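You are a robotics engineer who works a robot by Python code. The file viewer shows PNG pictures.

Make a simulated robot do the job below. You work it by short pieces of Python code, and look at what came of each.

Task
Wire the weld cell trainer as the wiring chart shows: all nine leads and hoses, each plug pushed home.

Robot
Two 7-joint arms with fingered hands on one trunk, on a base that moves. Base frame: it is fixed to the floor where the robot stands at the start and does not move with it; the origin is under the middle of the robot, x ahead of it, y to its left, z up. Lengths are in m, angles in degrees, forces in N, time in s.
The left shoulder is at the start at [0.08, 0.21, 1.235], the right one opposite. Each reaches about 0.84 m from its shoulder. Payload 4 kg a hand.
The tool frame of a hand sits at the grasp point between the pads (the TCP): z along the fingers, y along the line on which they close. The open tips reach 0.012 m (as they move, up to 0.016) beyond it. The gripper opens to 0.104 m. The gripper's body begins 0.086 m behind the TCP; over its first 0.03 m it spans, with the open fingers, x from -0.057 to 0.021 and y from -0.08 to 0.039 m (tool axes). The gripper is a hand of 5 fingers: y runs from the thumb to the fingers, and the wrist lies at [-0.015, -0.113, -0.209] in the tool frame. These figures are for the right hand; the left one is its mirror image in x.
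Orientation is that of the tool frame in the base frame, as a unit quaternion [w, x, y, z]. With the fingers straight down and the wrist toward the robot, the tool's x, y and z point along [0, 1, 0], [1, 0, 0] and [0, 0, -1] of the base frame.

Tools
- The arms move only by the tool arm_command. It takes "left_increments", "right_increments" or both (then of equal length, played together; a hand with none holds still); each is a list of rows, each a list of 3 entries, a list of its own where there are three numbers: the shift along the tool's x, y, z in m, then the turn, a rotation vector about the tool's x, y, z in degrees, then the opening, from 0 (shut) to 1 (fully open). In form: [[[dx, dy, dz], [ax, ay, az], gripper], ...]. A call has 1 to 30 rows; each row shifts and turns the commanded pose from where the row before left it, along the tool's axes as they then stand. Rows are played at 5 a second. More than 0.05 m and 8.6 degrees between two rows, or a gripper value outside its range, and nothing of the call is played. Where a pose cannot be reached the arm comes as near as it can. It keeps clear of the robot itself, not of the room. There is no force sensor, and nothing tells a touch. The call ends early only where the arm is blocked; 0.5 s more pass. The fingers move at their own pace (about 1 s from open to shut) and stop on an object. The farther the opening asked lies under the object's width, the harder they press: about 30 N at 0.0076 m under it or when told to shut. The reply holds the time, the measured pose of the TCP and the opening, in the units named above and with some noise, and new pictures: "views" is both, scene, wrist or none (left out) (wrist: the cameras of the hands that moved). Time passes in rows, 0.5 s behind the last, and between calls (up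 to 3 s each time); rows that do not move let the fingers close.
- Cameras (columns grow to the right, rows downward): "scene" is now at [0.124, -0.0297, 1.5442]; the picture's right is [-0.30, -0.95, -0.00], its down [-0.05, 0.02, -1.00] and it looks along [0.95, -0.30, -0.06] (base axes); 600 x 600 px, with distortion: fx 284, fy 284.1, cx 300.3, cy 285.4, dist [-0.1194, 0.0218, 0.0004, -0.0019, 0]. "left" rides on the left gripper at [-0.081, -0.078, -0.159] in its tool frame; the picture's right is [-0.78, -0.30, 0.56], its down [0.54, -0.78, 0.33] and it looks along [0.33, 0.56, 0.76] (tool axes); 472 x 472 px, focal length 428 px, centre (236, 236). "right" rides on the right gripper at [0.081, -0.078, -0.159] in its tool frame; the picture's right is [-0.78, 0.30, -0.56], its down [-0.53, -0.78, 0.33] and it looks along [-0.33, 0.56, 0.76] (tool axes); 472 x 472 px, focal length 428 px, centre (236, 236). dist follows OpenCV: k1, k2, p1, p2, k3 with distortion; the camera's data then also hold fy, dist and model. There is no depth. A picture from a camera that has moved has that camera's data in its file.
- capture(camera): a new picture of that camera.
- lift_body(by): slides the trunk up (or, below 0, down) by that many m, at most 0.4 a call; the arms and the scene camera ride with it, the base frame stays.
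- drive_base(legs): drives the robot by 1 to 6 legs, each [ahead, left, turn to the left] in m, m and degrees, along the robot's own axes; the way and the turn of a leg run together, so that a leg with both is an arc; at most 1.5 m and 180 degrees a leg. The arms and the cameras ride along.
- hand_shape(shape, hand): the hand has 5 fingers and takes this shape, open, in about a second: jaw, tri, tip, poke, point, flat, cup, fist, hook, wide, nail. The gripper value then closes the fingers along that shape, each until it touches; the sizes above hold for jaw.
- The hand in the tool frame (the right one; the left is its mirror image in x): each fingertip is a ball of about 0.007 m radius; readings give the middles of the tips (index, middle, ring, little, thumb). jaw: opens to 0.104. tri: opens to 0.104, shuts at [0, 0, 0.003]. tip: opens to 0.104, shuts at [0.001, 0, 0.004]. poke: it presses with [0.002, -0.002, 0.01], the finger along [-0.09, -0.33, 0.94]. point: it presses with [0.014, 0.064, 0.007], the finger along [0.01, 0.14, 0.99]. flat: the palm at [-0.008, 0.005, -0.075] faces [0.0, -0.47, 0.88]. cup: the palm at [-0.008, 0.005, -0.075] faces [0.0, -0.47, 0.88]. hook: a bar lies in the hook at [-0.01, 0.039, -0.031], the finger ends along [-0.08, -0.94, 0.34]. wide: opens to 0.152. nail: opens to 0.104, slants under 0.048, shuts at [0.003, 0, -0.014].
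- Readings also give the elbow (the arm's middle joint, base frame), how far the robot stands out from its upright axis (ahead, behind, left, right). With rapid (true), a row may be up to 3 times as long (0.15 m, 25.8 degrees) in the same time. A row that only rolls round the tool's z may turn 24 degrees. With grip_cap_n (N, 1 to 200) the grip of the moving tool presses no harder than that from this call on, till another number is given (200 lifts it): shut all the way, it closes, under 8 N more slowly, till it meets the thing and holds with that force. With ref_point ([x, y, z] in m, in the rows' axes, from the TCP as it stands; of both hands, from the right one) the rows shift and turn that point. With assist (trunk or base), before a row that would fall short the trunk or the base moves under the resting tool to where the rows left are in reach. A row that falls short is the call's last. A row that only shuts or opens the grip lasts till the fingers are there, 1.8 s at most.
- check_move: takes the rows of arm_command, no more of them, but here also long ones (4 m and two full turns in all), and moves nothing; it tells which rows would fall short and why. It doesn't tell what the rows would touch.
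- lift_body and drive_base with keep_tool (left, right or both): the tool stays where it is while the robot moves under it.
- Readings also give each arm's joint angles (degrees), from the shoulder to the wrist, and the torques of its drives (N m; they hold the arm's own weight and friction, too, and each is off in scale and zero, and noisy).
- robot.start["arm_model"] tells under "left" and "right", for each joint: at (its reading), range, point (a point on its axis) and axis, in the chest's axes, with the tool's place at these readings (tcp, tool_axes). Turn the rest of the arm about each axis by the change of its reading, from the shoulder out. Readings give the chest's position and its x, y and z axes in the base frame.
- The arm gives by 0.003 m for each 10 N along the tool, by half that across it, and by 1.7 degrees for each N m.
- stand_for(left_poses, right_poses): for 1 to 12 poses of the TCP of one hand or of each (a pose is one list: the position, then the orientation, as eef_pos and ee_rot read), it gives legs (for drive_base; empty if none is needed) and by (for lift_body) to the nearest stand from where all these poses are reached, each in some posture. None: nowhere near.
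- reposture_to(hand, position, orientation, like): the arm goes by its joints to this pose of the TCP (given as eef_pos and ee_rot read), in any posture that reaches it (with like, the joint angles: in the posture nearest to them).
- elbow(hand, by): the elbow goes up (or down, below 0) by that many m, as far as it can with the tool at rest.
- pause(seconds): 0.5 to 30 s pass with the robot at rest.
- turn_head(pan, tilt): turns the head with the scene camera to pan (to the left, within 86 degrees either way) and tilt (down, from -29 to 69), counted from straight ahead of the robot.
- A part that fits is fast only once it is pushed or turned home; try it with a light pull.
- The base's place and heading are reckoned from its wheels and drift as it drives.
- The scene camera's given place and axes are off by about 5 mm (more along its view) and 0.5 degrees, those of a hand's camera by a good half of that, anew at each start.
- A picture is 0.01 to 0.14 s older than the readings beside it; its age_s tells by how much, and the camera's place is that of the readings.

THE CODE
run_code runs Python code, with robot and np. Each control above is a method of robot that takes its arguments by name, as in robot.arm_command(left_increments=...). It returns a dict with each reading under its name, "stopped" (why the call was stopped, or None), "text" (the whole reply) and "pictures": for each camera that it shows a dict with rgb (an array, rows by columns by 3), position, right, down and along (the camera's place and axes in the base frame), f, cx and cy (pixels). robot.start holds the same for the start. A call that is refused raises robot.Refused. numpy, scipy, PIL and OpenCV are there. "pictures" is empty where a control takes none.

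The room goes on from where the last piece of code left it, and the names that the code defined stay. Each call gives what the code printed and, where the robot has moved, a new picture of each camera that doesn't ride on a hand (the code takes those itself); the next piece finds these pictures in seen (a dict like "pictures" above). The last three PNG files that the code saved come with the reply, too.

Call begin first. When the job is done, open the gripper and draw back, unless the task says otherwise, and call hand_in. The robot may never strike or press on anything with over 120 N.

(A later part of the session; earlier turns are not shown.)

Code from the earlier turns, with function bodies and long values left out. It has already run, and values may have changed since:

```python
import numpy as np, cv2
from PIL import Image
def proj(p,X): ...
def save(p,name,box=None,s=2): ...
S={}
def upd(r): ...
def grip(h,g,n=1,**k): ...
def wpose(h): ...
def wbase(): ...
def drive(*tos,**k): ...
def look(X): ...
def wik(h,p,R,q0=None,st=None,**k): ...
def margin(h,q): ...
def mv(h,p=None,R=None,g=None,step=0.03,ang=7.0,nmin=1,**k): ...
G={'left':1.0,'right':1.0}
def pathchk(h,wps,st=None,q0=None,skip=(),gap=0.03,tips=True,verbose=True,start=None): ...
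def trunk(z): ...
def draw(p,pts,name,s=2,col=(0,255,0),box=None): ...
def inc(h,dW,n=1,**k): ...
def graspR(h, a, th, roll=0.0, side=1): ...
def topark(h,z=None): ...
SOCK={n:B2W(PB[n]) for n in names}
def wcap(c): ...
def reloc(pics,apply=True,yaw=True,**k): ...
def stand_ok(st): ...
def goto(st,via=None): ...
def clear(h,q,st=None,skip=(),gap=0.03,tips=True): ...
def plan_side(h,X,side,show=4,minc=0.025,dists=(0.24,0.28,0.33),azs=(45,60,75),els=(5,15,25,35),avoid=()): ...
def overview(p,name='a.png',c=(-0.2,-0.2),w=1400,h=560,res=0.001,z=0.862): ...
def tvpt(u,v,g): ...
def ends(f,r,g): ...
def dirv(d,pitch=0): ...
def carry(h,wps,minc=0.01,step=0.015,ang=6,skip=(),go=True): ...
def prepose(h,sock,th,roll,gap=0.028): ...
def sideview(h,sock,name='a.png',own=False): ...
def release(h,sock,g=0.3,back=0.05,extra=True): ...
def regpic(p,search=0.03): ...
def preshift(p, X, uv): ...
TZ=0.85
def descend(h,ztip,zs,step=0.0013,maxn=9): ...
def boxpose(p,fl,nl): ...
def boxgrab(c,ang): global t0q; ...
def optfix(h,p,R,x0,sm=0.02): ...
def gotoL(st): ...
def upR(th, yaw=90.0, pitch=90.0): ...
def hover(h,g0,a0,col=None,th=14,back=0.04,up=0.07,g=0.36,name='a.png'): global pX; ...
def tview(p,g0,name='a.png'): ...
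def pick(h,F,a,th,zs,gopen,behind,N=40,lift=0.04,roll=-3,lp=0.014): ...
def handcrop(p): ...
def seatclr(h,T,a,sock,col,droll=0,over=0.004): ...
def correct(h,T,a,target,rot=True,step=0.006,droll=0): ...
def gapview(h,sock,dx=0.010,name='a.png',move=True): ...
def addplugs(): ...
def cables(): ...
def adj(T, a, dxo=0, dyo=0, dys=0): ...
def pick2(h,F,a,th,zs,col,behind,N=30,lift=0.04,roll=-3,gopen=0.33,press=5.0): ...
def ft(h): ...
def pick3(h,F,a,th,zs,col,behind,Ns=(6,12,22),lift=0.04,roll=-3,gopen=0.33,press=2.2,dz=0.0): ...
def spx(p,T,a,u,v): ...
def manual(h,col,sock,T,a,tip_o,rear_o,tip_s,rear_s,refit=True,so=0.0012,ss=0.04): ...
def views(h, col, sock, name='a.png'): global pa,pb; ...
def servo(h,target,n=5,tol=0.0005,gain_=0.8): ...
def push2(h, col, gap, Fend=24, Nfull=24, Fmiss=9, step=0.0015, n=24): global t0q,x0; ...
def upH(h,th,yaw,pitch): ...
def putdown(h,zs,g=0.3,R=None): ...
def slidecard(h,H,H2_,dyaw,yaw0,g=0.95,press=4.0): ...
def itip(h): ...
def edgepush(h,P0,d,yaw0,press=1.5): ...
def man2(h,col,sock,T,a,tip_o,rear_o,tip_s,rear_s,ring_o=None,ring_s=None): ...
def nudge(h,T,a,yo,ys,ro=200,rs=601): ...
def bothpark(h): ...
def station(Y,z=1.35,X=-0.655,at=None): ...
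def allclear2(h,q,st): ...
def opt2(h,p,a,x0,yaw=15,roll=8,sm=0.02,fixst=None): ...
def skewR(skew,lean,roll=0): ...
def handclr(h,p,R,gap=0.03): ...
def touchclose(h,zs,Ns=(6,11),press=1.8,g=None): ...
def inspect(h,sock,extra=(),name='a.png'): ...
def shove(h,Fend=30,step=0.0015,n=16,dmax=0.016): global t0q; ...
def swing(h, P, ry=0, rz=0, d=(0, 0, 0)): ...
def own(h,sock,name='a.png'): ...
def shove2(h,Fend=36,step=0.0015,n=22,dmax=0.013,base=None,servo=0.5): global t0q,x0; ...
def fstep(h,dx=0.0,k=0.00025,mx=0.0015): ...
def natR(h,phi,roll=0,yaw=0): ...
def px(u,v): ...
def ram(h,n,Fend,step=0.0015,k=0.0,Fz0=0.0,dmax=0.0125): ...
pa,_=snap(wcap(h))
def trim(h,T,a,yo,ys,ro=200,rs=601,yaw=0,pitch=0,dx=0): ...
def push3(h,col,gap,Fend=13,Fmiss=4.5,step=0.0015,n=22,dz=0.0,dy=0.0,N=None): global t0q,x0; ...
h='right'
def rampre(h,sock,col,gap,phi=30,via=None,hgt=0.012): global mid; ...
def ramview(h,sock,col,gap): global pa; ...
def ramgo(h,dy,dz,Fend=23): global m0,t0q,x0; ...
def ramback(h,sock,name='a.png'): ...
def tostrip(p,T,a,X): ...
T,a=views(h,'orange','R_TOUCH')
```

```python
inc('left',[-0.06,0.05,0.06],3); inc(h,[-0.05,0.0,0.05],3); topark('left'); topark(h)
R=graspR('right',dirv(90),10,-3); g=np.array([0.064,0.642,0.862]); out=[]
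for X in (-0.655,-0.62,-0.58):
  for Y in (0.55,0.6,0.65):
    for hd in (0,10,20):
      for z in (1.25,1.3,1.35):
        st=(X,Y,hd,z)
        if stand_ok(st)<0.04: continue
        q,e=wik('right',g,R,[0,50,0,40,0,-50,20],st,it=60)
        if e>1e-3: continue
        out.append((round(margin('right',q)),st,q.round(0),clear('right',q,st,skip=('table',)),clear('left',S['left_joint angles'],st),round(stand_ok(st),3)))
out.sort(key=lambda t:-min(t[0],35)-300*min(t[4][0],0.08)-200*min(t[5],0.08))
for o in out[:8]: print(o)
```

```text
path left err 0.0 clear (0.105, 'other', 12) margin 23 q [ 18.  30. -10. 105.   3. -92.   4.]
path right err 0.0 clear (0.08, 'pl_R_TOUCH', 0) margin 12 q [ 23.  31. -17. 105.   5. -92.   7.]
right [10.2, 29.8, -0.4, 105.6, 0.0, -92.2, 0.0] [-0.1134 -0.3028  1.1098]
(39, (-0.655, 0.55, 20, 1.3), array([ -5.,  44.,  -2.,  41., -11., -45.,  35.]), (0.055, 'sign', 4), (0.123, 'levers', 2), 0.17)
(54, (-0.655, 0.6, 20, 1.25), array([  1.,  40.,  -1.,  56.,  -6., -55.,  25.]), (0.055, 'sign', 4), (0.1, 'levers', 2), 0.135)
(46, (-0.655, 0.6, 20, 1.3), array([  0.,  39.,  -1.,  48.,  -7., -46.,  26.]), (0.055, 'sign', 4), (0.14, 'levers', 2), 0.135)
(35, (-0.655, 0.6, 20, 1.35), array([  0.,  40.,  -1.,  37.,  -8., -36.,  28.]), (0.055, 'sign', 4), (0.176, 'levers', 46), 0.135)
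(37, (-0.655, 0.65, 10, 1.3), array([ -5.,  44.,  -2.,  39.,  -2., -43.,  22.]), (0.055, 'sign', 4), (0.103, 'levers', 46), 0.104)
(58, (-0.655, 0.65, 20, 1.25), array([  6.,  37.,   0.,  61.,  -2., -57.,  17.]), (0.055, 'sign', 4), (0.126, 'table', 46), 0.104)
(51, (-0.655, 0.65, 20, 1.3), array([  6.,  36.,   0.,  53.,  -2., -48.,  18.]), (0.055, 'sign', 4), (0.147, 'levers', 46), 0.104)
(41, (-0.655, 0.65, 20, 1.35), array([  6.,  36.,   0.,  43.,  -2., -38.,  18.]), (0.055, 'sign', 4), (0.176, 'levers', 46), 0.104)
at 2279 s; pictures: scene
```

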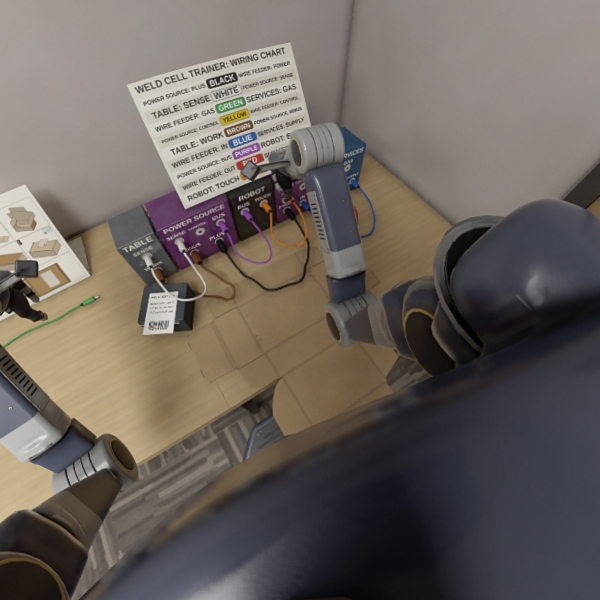

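```python
drive([-0.72,-0.03,0],[-0.72,0.57,0],[-0.70,0.575,20]); goto([-0.657,0.58,20,1.32])
print(clear('left',S['left_joint angles']))
g0=np.array([0.064,0.647,TZ+0.0075]); hover(h,g0,dirv(90),th=14,g=0.33)
```

```text
base [-0.7002  0.5745 20.0815]
base [-0.6539  0.5793 20.1815]
reloc n 6 d [ 7.8  7.4 -0.1] yaw 0.73 rms px 0.1
base [-0.6511  0.5804 19.4519] 0.146
(0.15, 'levers', 2)
path right err 0.0 clear (0.064, 'table', 1) margin 26 q [  2.  40.   1.  55.   1. -56.  20.]
at 2293 s; pictures: scene, a.png
```

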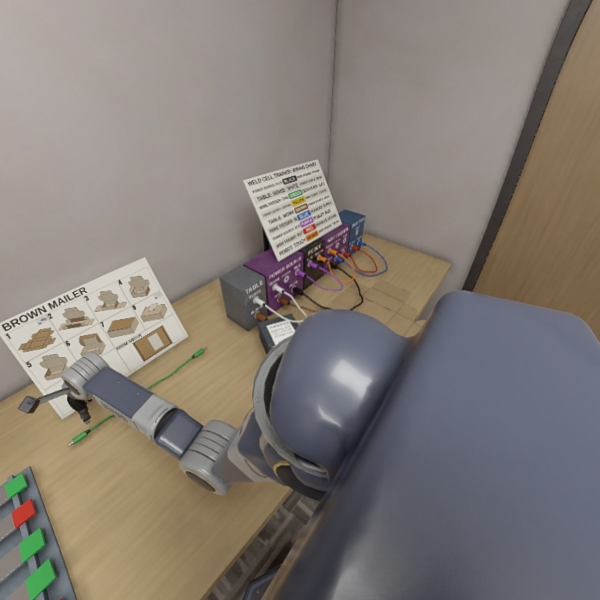

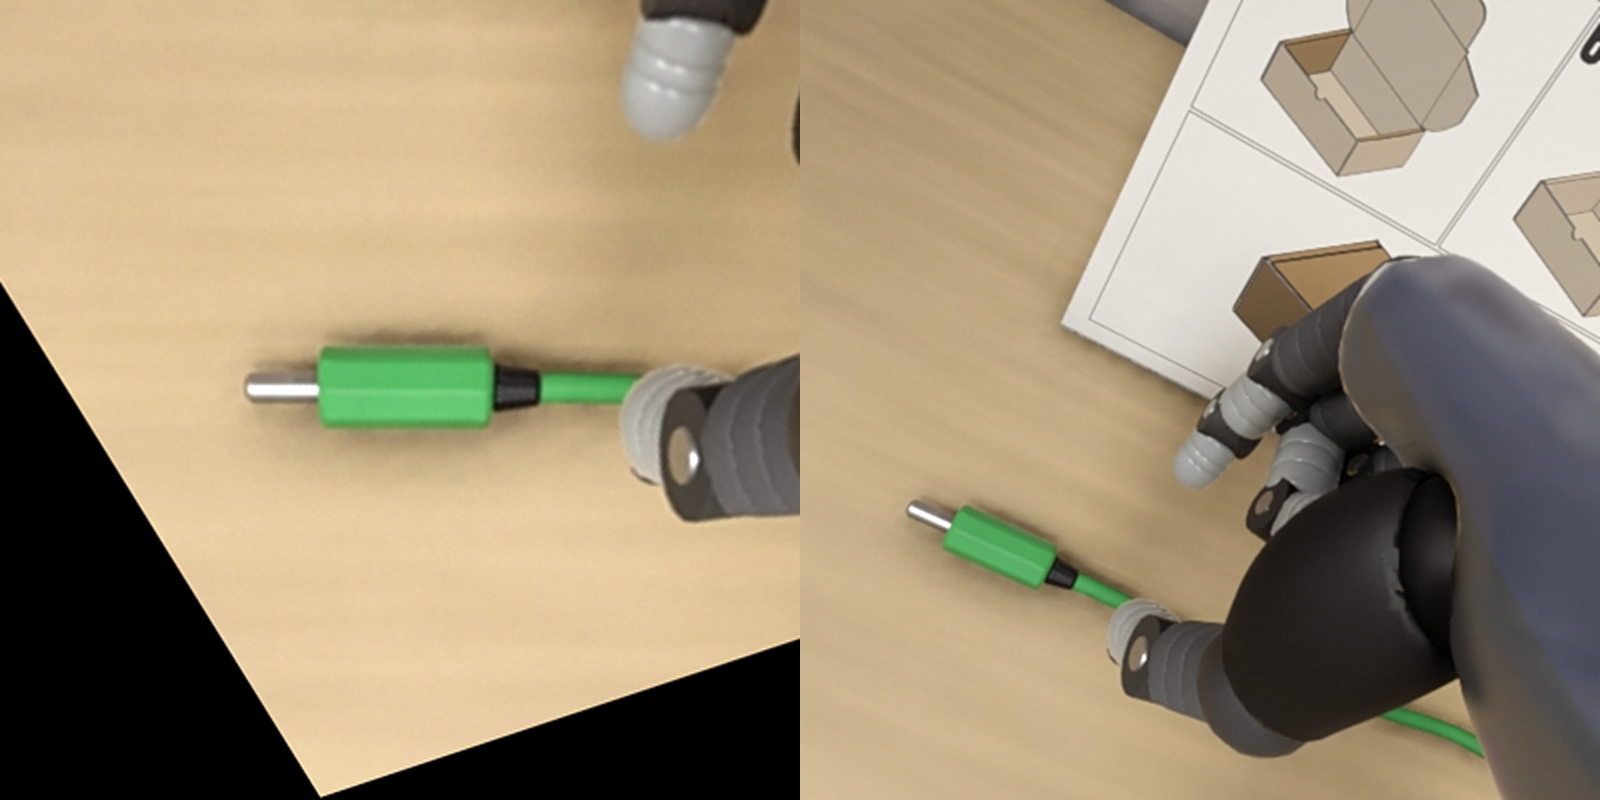

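```python
inc(h,[-0.02,0,0.01],1); upd(robot.hand_shape(shape='tri',hand=h)); G[h]=0.33; grip(h,0.33,grip_cap_n=10)
F_,a_=ends((320,387),(494,388),g0)
pick3(h,F_,a_,9,TZ,'green',0.0205,Ns=(6,10),press=2.2,roll=-3)
w1=(np.array([-0.08,0.56,0.98]),upH(h,9,70,15)); w1b=(np.array([-0.17,0.48,1.07]),upH(h,9,50,30)); e,w,q=pathchk(h,[w1,w1b],start=wpose(h),skip=('table',))
st2=(-0.84,0.58,0,1.35); q2,e=wik(h,*w1b,q,st2); print(e,q2.round(0))
w2=(np.array([-0.26,0.36,1.32]),upH(h,9,15,65)); pathchk(h,[w2],st=st2,q0=q2,start=w1b);
```

```text
front [0.0665 0.6629 0.8575] len 0.0348 dir 89.7
path right err 0.0001 clear (0.07, 'sign', 1) margin 45 q [ -3.  42.  -1.  47. -10. -49.  30.]
0.8609|0.1 0.8600|0.5 0.8603|0.3 0.8592|0.2 0.8590|-3.3 tips [0.8615 0.859  0.8595]
6 0.0099 [[8.9, 11.8, 4.1], [-9.2, 11.8, 4.0], [-0.5, -14.3, 2.3]] [0.8611 0.8584 0.86  ] [ 0.  -0.6 -3. ]
10 0.01 [[8.5, 11.4, 3.7], [-7.6, 11.5, 3.8], [0.7, -12.4, 3.3]] [0.8609 0.8583 0.8588] [-0.5 -0.5 -2. ]
lifted 0.01 [[8.5, 11.4, 3.7], [-7.6, 11.5, 3.8], [0.0, -13.8, 3.3]]
path right err 0.0 clear (0.089, 'sign', 1) margin 11 q [ -2. -10.   8. 136. -10. -76.  65.]
0.00013345036083098542 [ -9.  33.  -1.  80.  -9. -62.  65.]
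path right err 0.0 clear (0.22, 'table', 1) margin 29 q [-14.  34.   4. 118. -34. -78.  94.]
at 2308 s; pictures: scene, a.png
```

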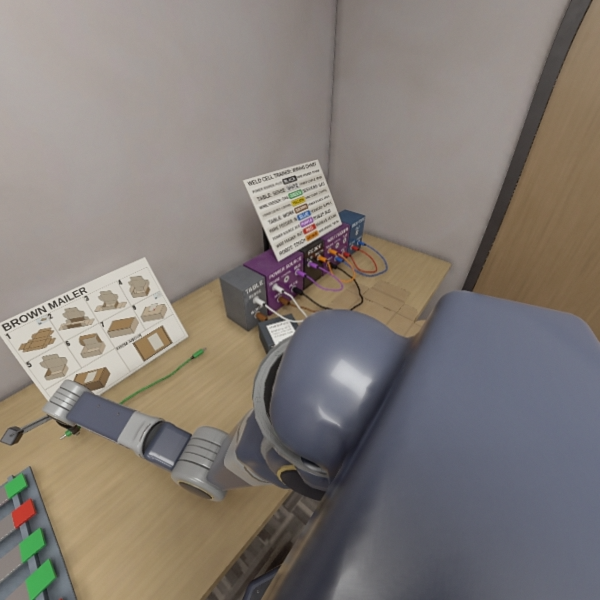

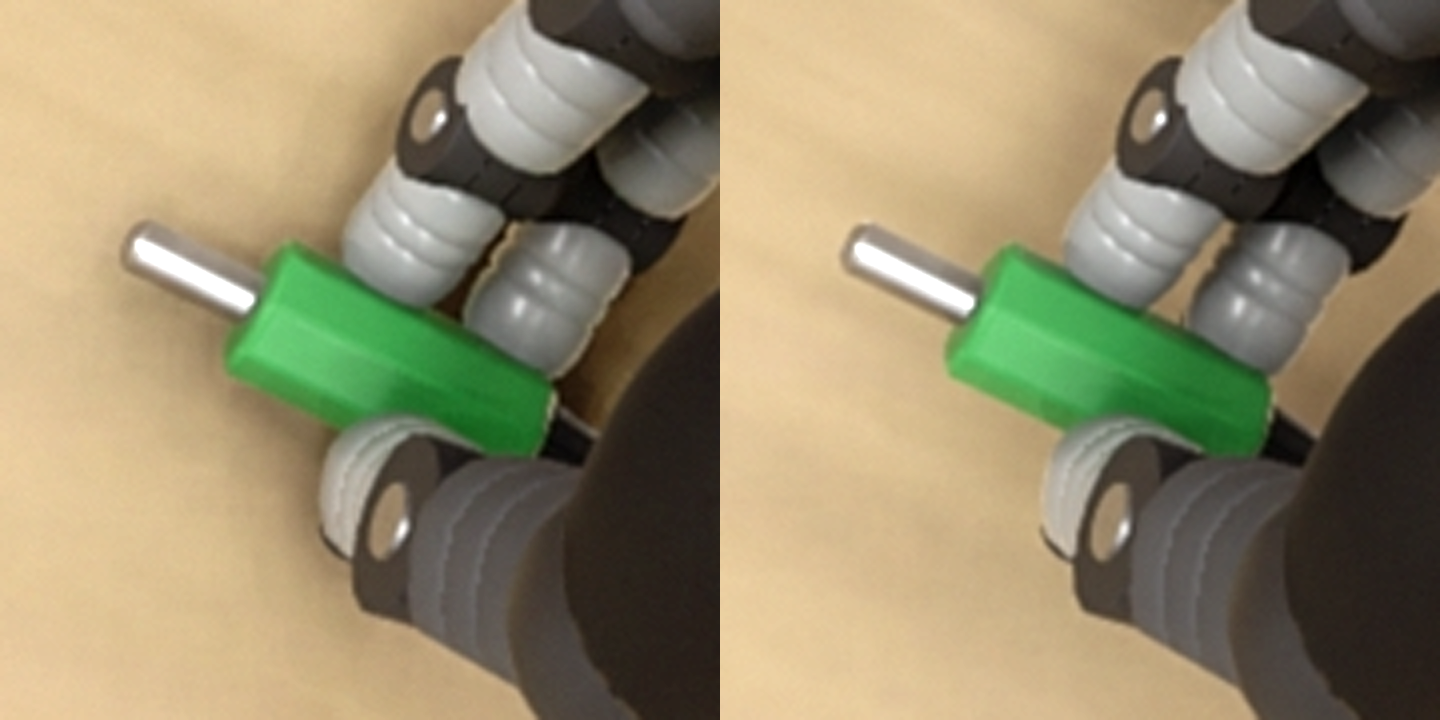

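```python
wps=[(np.array([0.03,0.53,1.04]),upH(h,9,72,28)),(np.array([0.01,0.38,1.23]),upH(h,9,40,55)),(np.array([-0.02,0.35,1.335]),upH(h,9,22,65))]
carry(h,wps,skip=('table',),step=0.011,ang=4); upd(robot.pause(seconds=1.0)); print(ft(h))
Image.fromarray(handcrop(wcap(h))).save('a.png'); p=look([-0.02,0.4,1.0]); draw(p,[np.r_[wpose(h)[0][:2],TZ]],'b.png',s=2);
```

```text
path right err 0.0 clear (0.083, 'sign', 1) margin 26 q [  8.  44.  21. 121. -15. -83.  70.]
end err [0.2 1.4 2.5] 0.5 width 0.009 [7.2, 45.4, 20.7, 121.6, -16.1, -84.7, 69.7]
[[7.6, 10.5, 3.5], [-8.6, 10.9, 3.9], [-0.4, -14.2, 2.9]]
at 2324 s; pictures: scene, a.png, b.png
```

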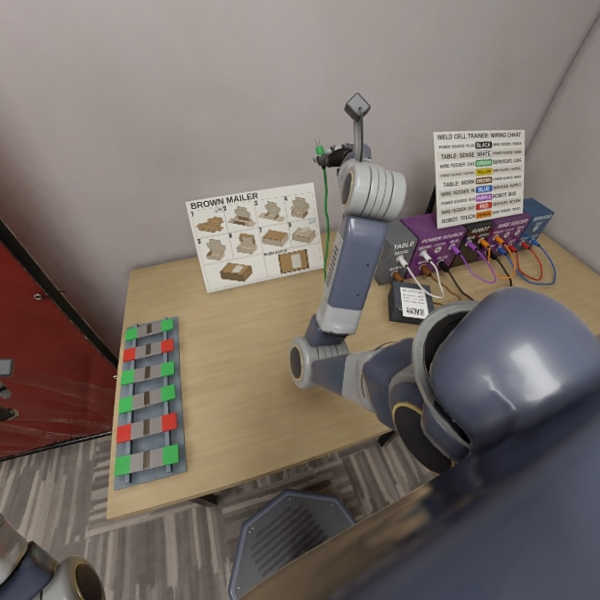

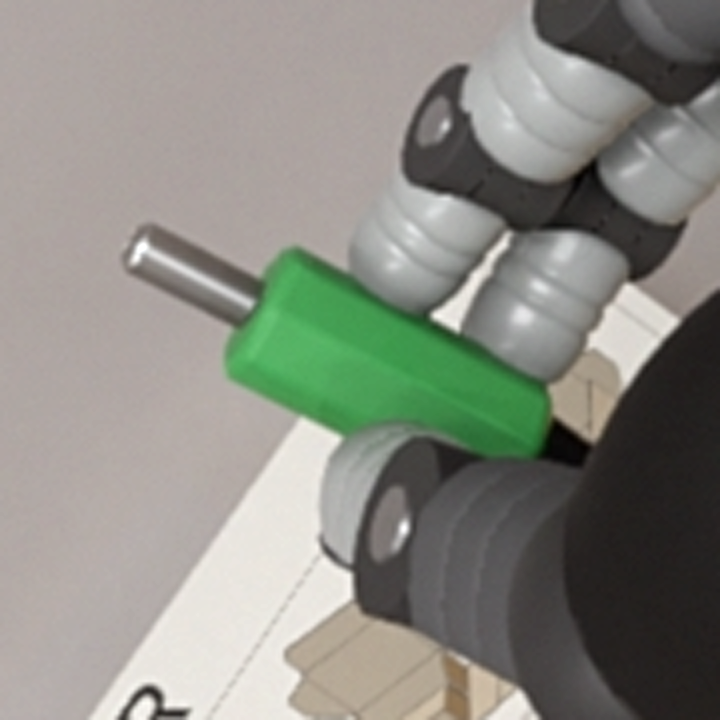

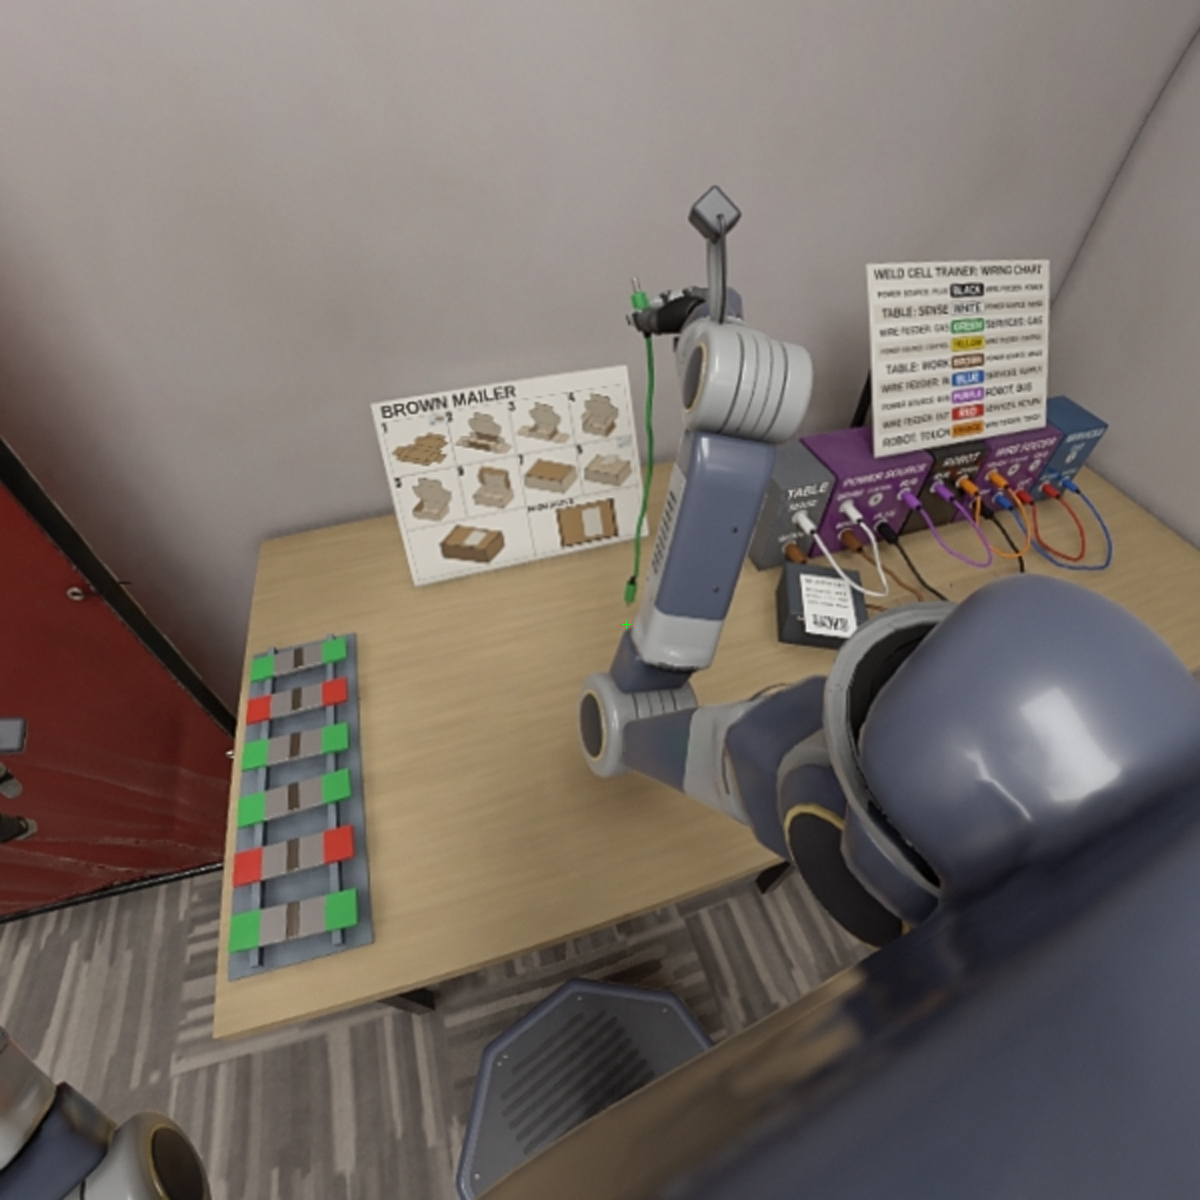

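```python
b=wbase(); drive([-0.87,0.575,b[2]]); print(wpose(h)[0],ft(h))
drive([-0.85,0.575,0],keep_tool='right'); print(wpose(h)[0],S[h+'_joint angles'])
pz=wpose(h)[0][2]; trunk(1.35)
carry(h,[(np.array([-0.278,0.345,1.335]),upH(h,9,15,65))],skip=('table',),step=0.008,ang=4)
drive([-0.845,-0.295,0]); upd(robot.pause(seconds=2.0))
p=look([-0.0,-0.35,0.95]); reloc([p]); print(wbase(),wpose(h)[0],ft(h)); p=wcap('scene')
draw(p,[np.r_[wpose(h)[0][:2],TZ]],'b.png',s=2); Image.fromarray(handcrop(wcap(h))).save('a.png')
```

```text
base [-0.8686  0.5732 19.2519]
[-0.2364  0.3469  1.3383] [[7.6, 10.5, 3.5], [-8.6, 10.9, 3.9], [-0.4, -14.2, 2.9]]
base [-0.8453  0.5763  0.0519]
[-0.2361  0.3461  1.3381] [-10.8, 46.3, 10.6, 112.3, -21.5, -79.8, 80.5]
path right err 0.0 clear (0.304, 'other', 41) margin 27 q [-15.  37.   9. 120. -32. -80.  88.]
end err [-1.1  0.2  0.7] 0.2 width 0.0085 [-15.6, 37.1, 8.9, 120.9, -32.5, -80.9, 87.6]
base [-0.8507 -0.2832  0.1519]
reloc n 11 d [ 0.1 12.1  0. ] yaw 0.01 rms px 0.07
[-0.8509 -0.2952  0.1406] [-0.2803 -0.5234  1.3366] [[8.8, 11.0, 3.9], [-8.0, 12.0, 3.3], [0.2, -14.2, 2.9]]
at 2348 s; pictures: scene, b.png, a.png
```

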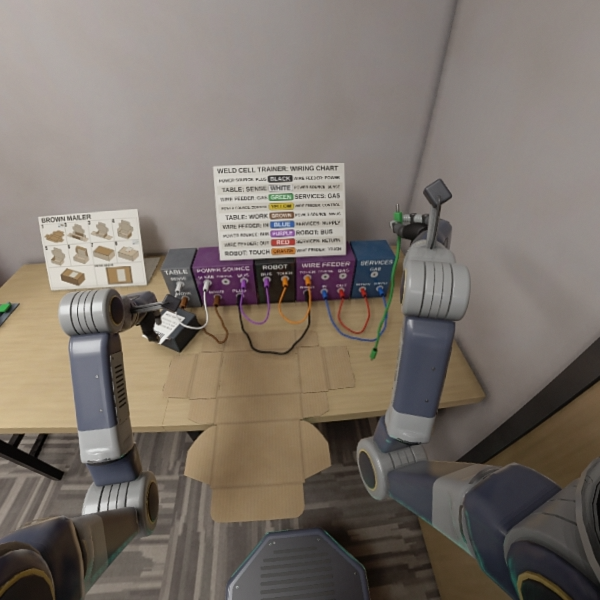

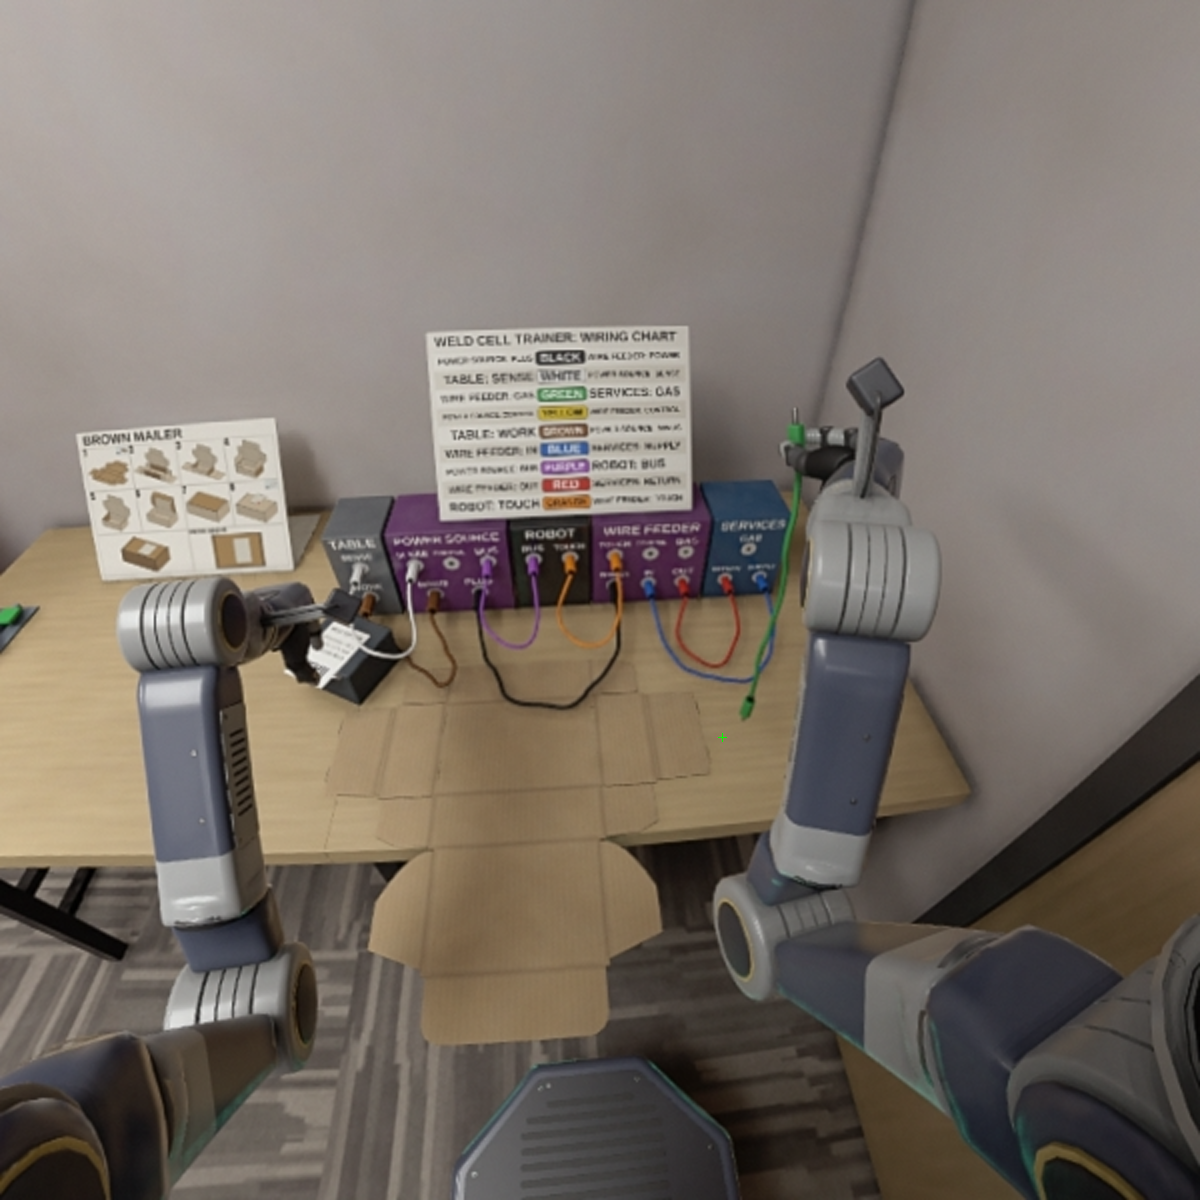

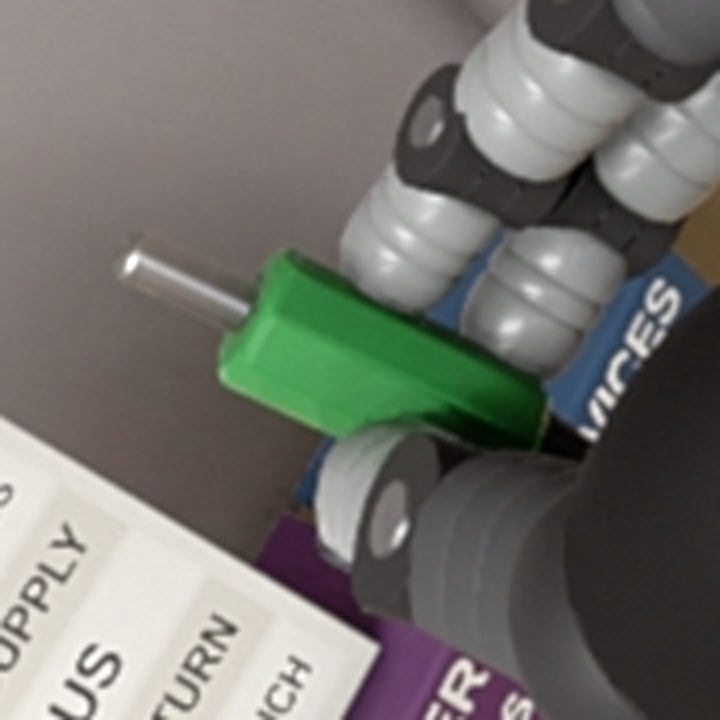

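```python
upd(robot.pause(seconds=3.0))
wps=[(np.array([-0.28,-0.535,1.282]),upH(h,9,15,65)),(np.array([-0.27,-0.58,1.23]),upH(h,9,10,60)),(np.array([-0.23,-0.62,1.15]),upH(h,9,4,45)),(np.array([-0.17,-0.625,1.07]),upH(h,9,0,28))]
carry(h,wps,skip=('table',),step=0.009,ang=4); print(ft(h))
Image.fromarray(handcrop(wcap(h))).save('a.png'); p=look([-0.2,-0.5,0.87]); overview(p,'b.png',c=(-0.2,-0.5),w=1100,h=700,res=0.0008);
```

```text
path right err 0.0 clear (0.165, 'card', 46) margin 26 q [ -6.  42.  14.  68. -44. -72.  96.]
end err [ 0.4 -0.3 -1.2] 0.2 width 0.0093 [-6.8, 41.4, 14.1, 69.0, -44.3, -71.8, 95.4]
[[8.1, 9.8, 4.1], [-8.6, 9.9, 2.7], [0.5, -14.7, 2.8]]
at 2363 s; pictures: scene, a.png, b.png
```

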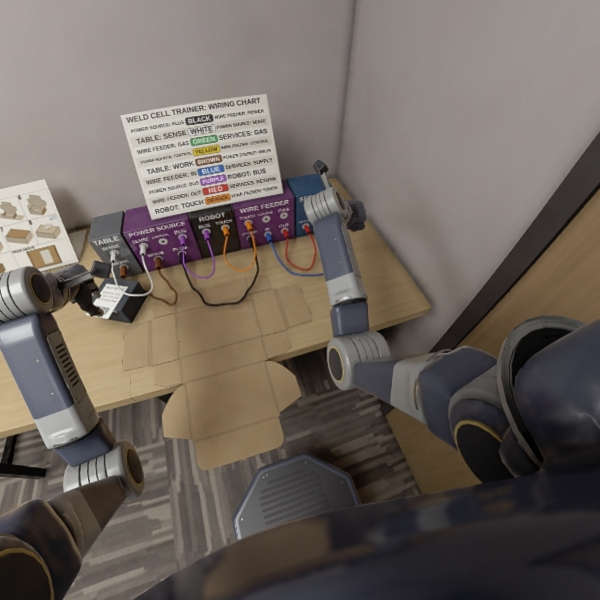

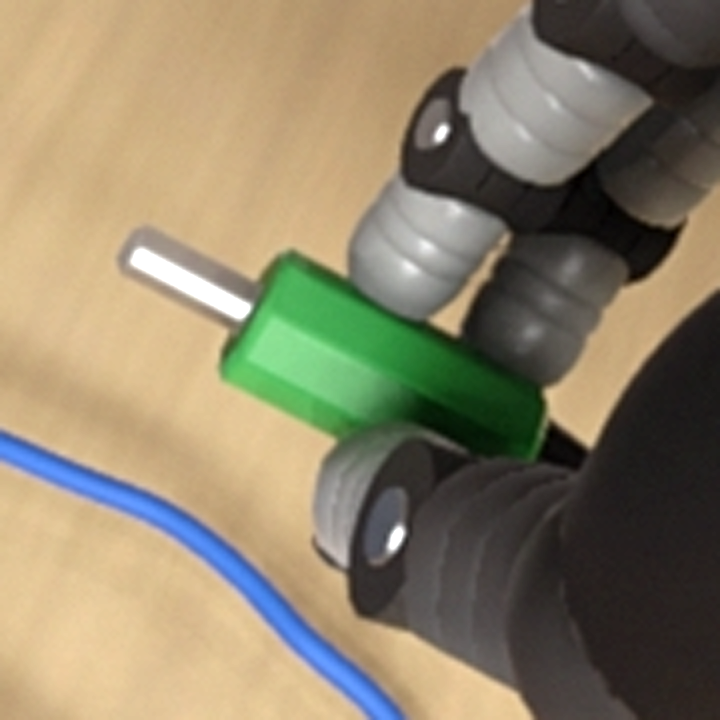

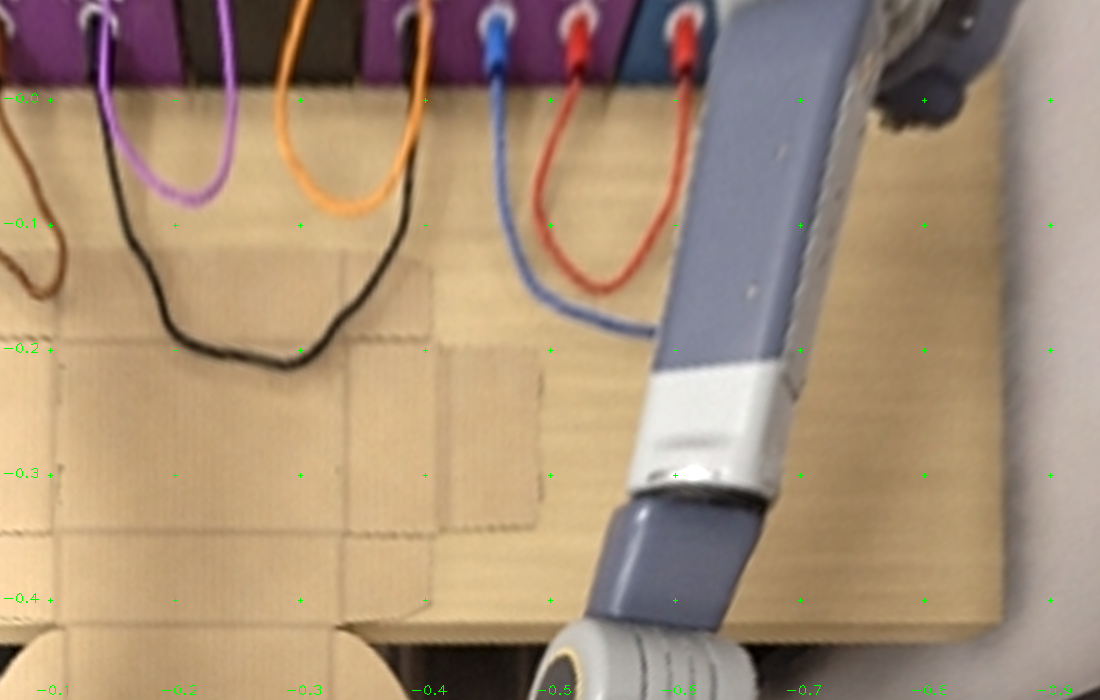

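```python
drive([-0.70,-0.32,0],keep_tool='right'); drive([-0.657,-0.32,0],keep_tool='right')
p=look([0,-0.35,0.93]); reloc([p]); print(wbase(),wpose(h)[0],ft(h),S[h+'_joint angles'])
pi_,Ri=prepose(h,'S_GAS',12,15,gap=0.035)
carry(h,[(pi_+[-0.03,0.0,0.015],Ri),(pi_,Ri)],skip=('table','card'),step=0.01,ang=4)
print(ft(h))
sv=plan_side('left',SOCK['S_GAS']-[0.03,0,0],1,avoid=cables(),els=(5,15),azs=(55,65),minc=0.033)
mv('left',sv[0][4],sv[0][5],g=0.3)
T,a=views(h,'green','S_GAS')
```

```text
base [-0.6962 -0.3181  0.5406]
base [-0.6596 -0.3188 -0.6594]
reloc n 12 d [ 0.6 -0.1  0.1] yaw 0.11 rms px 0.07
[-0.6601 -0.3176 -0.766 ] [-0.1703 -0.6241  1.0702] [[7.3, 10.8, 4.2], [-8.7, 11.1, 4.2], [-0.1, -14.3, 2.8]] [-16.7, 9.6, 13.2, 113.2, -40.7, -87.1, 94.1]
path right err 0.0 clear (0.045, 'pl_S_SUPPLY', 1) margin 23 q [ -5.  42.  18.  61. -32. -87.  82.]
end err [ 0.3  0.5 -0.5] 0.1 width 0.0092 [-5.5, 41.6, 17.9, 62.4, -31.7, -87.7, 82.3]
[[7.3, 10.8, 4.2], [-8.7, 11.1, 4.2], [-0.1, -14.3, 2.8]]
4.38 (0.33, 55, 5, 140) [  6.  39. -73.  70.  -6.  -4. -63.] (0.037, 'other', 15)
4.44 (0.33, 55, 5, 160) [  3.  35. -72.  70. -39.  -7. -52.] (0.043, 'other', 1)
4.58 (0.33, 55, 5, 120) [ 10.  45. -79.  67.  26.   1. -68.] (0.045, 'other', 15)
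4.71 (0.28, 55, 15, -120) [-27.  31. -36.  46.  71.   3. 102.] (0.04, 'other', 0)
snap right NONE
snap left ['S_GAS'] 0 [-0.4 -0.3  0.2] [ 0.01 -0.02 -0.  ] res px 0.02
pred tip-socket [-35.    0.1  -1.3]
at 2382 s; pictures: scene, a.png
```

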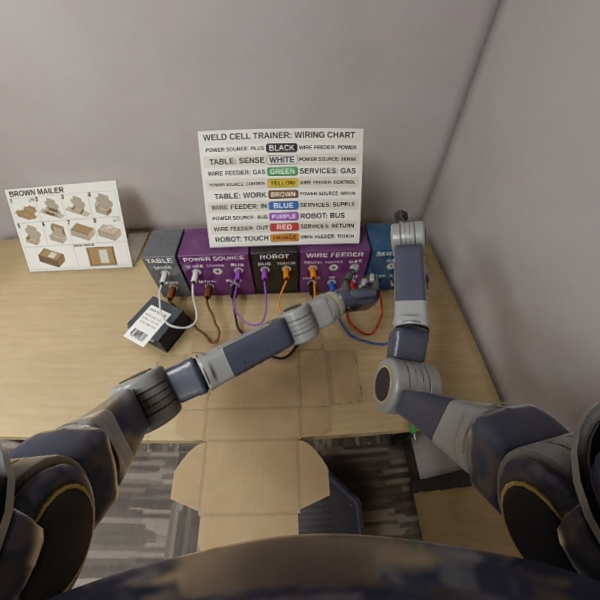

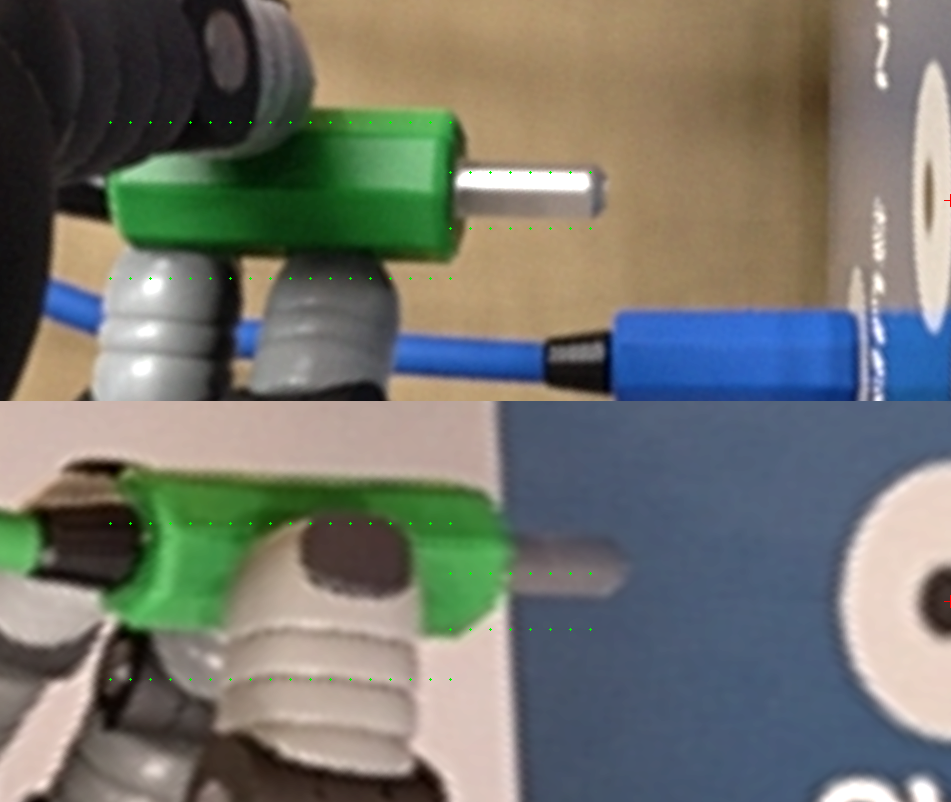

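```python
p=look([-0.35,-0.6,0.86]); u,v=proj(p,[-0.40,-0.63,0.86]); print(u,v)
draw(p,[[-0.42,-0.6,TZ],[-0.42,-0.7,TZ],[-0.3,-0.6,TZ]],'a.png',s=5,box=(int(u)-90,int(v)-110,int(u)+90,int(v)+70));
pl=wcap('left'); save(pl,'b.png')
```

```text
320.68692222801013 278.97673655435443
at 2383 s; pictures: scene, a.png, b.png
```

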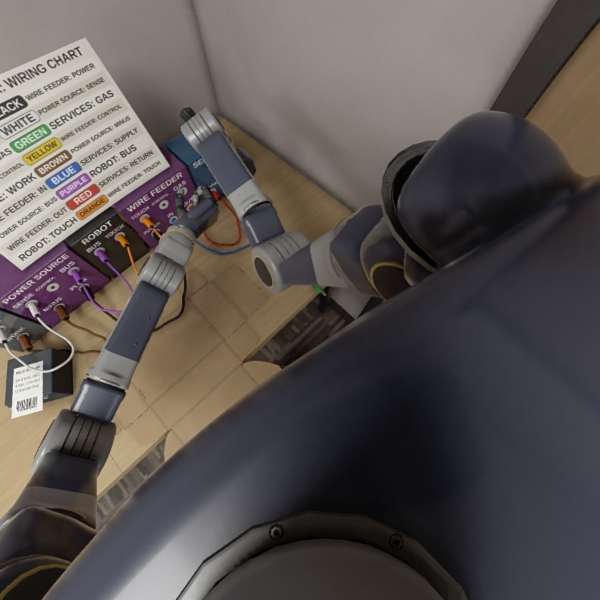

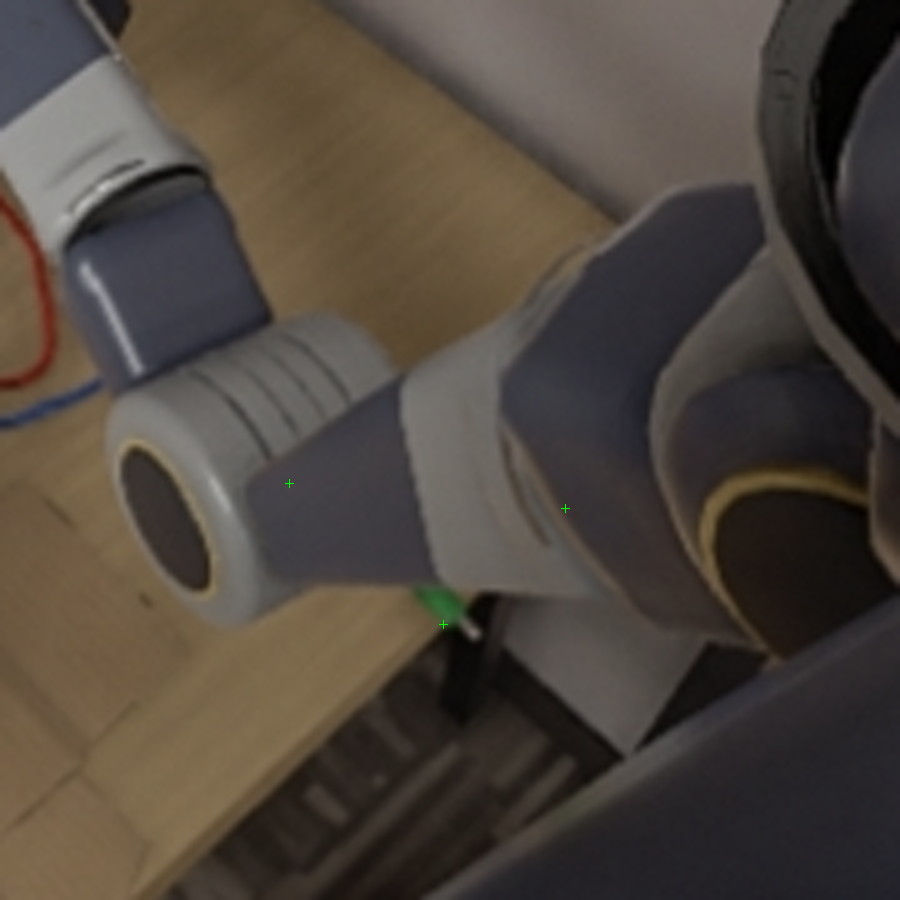

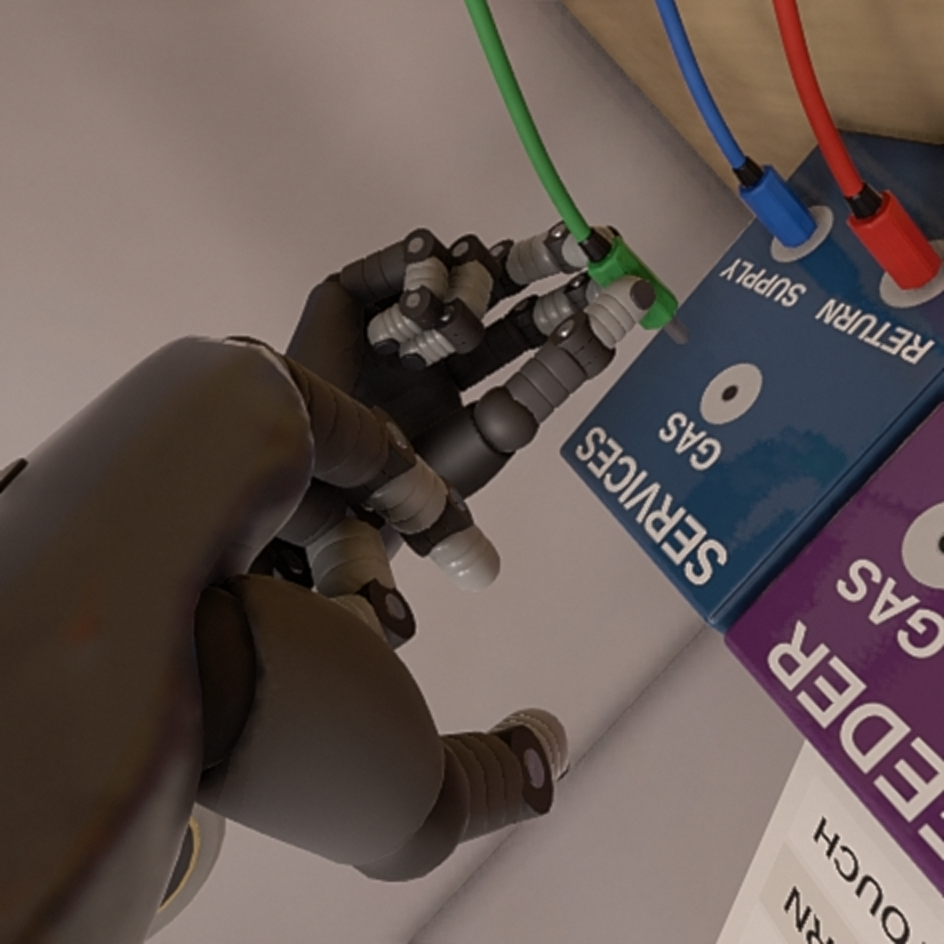

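```python
T,a=man2(h,'green','S_GAS',T,a,(606,191),(115,177),(625,568),(125,546),ring_o=(931,196))
seatclr(h,T,a,'S_GAS','green')
correct(h,T,a,SOCK['S_GAS']-[0.016,0,0])
T,a=views(h,'green','S_GAS')
```

```text
len 0.0506 res px 0.2 0.2 tip-socket [-32.5   0.1  -3.3] yaw,pitch [-1.3  2.3]
droll 0 err 0.0 [ -2.  55.  17.  40. -34. -82.  85.] {'chart': (0.067, 21), 'trainer': (0.003, 3), 'table': (0.123, 4)} (0.044, 'pl_S_SUPPLY', 1)
snap right NONE
snap left ['S_GAS', 'S_SUPPLY'] 0 [ 0.4 -1.3  0.1] [-0.01 -0.03 -0.  ] res px 0.28
pred tip-socket [-16.1   2.2   0.6]
at 2385 s; pictures: scene, a.png
```

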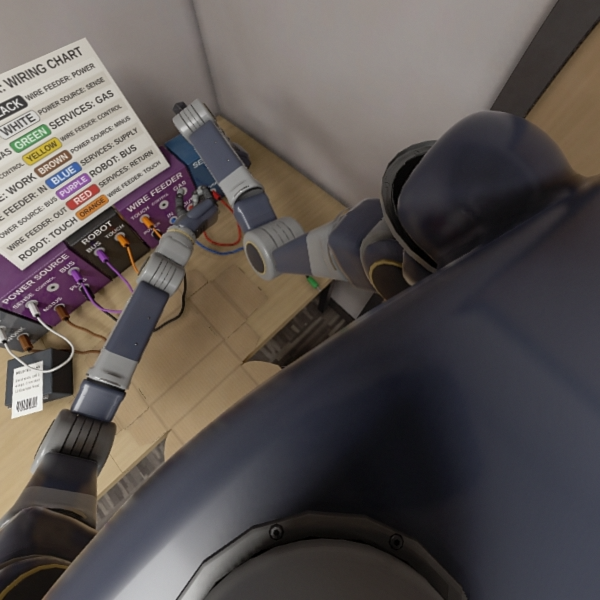

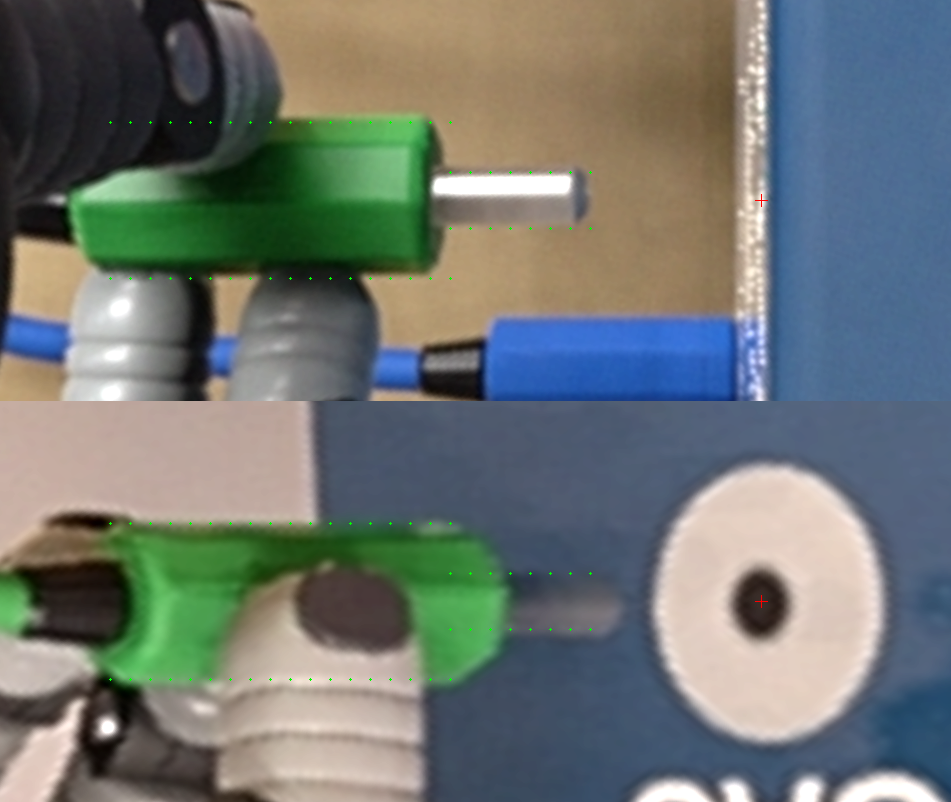

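```python
c,r,t=tostrip(pa,T,a,SOCK['S_SUPPLY']+[-0.015,0.0077,0]); ro=200+(318-r)/t; print(c,r,t,ro)
trim(h,T,a,196,607,ro=ro,rs=603); inc(h,[0.012,0,0],4)
T,a=views(h,'green','S_GAS'); print(tostrip(pa,T,a,SOCK['S_SUPPLY']+[-0.028,0.0077,0]))
```

```text
638.8 311.3 0.73 209.17808219178082
off [0.   1.41 0.53]
snap right NONE
snap left ['S_GAS', 'S_SUPPLY'] 0 [ 0.5 -1.4  0.2] [-0.02 -0.03 -0.  ] res px 0.27
pred tip-socket [-2.8 -0.3 -0.1]
(np.float64(445.1), np.float64(312.5), np.float64(0.72))
at 2387 s; pictures: scene, a.png
```

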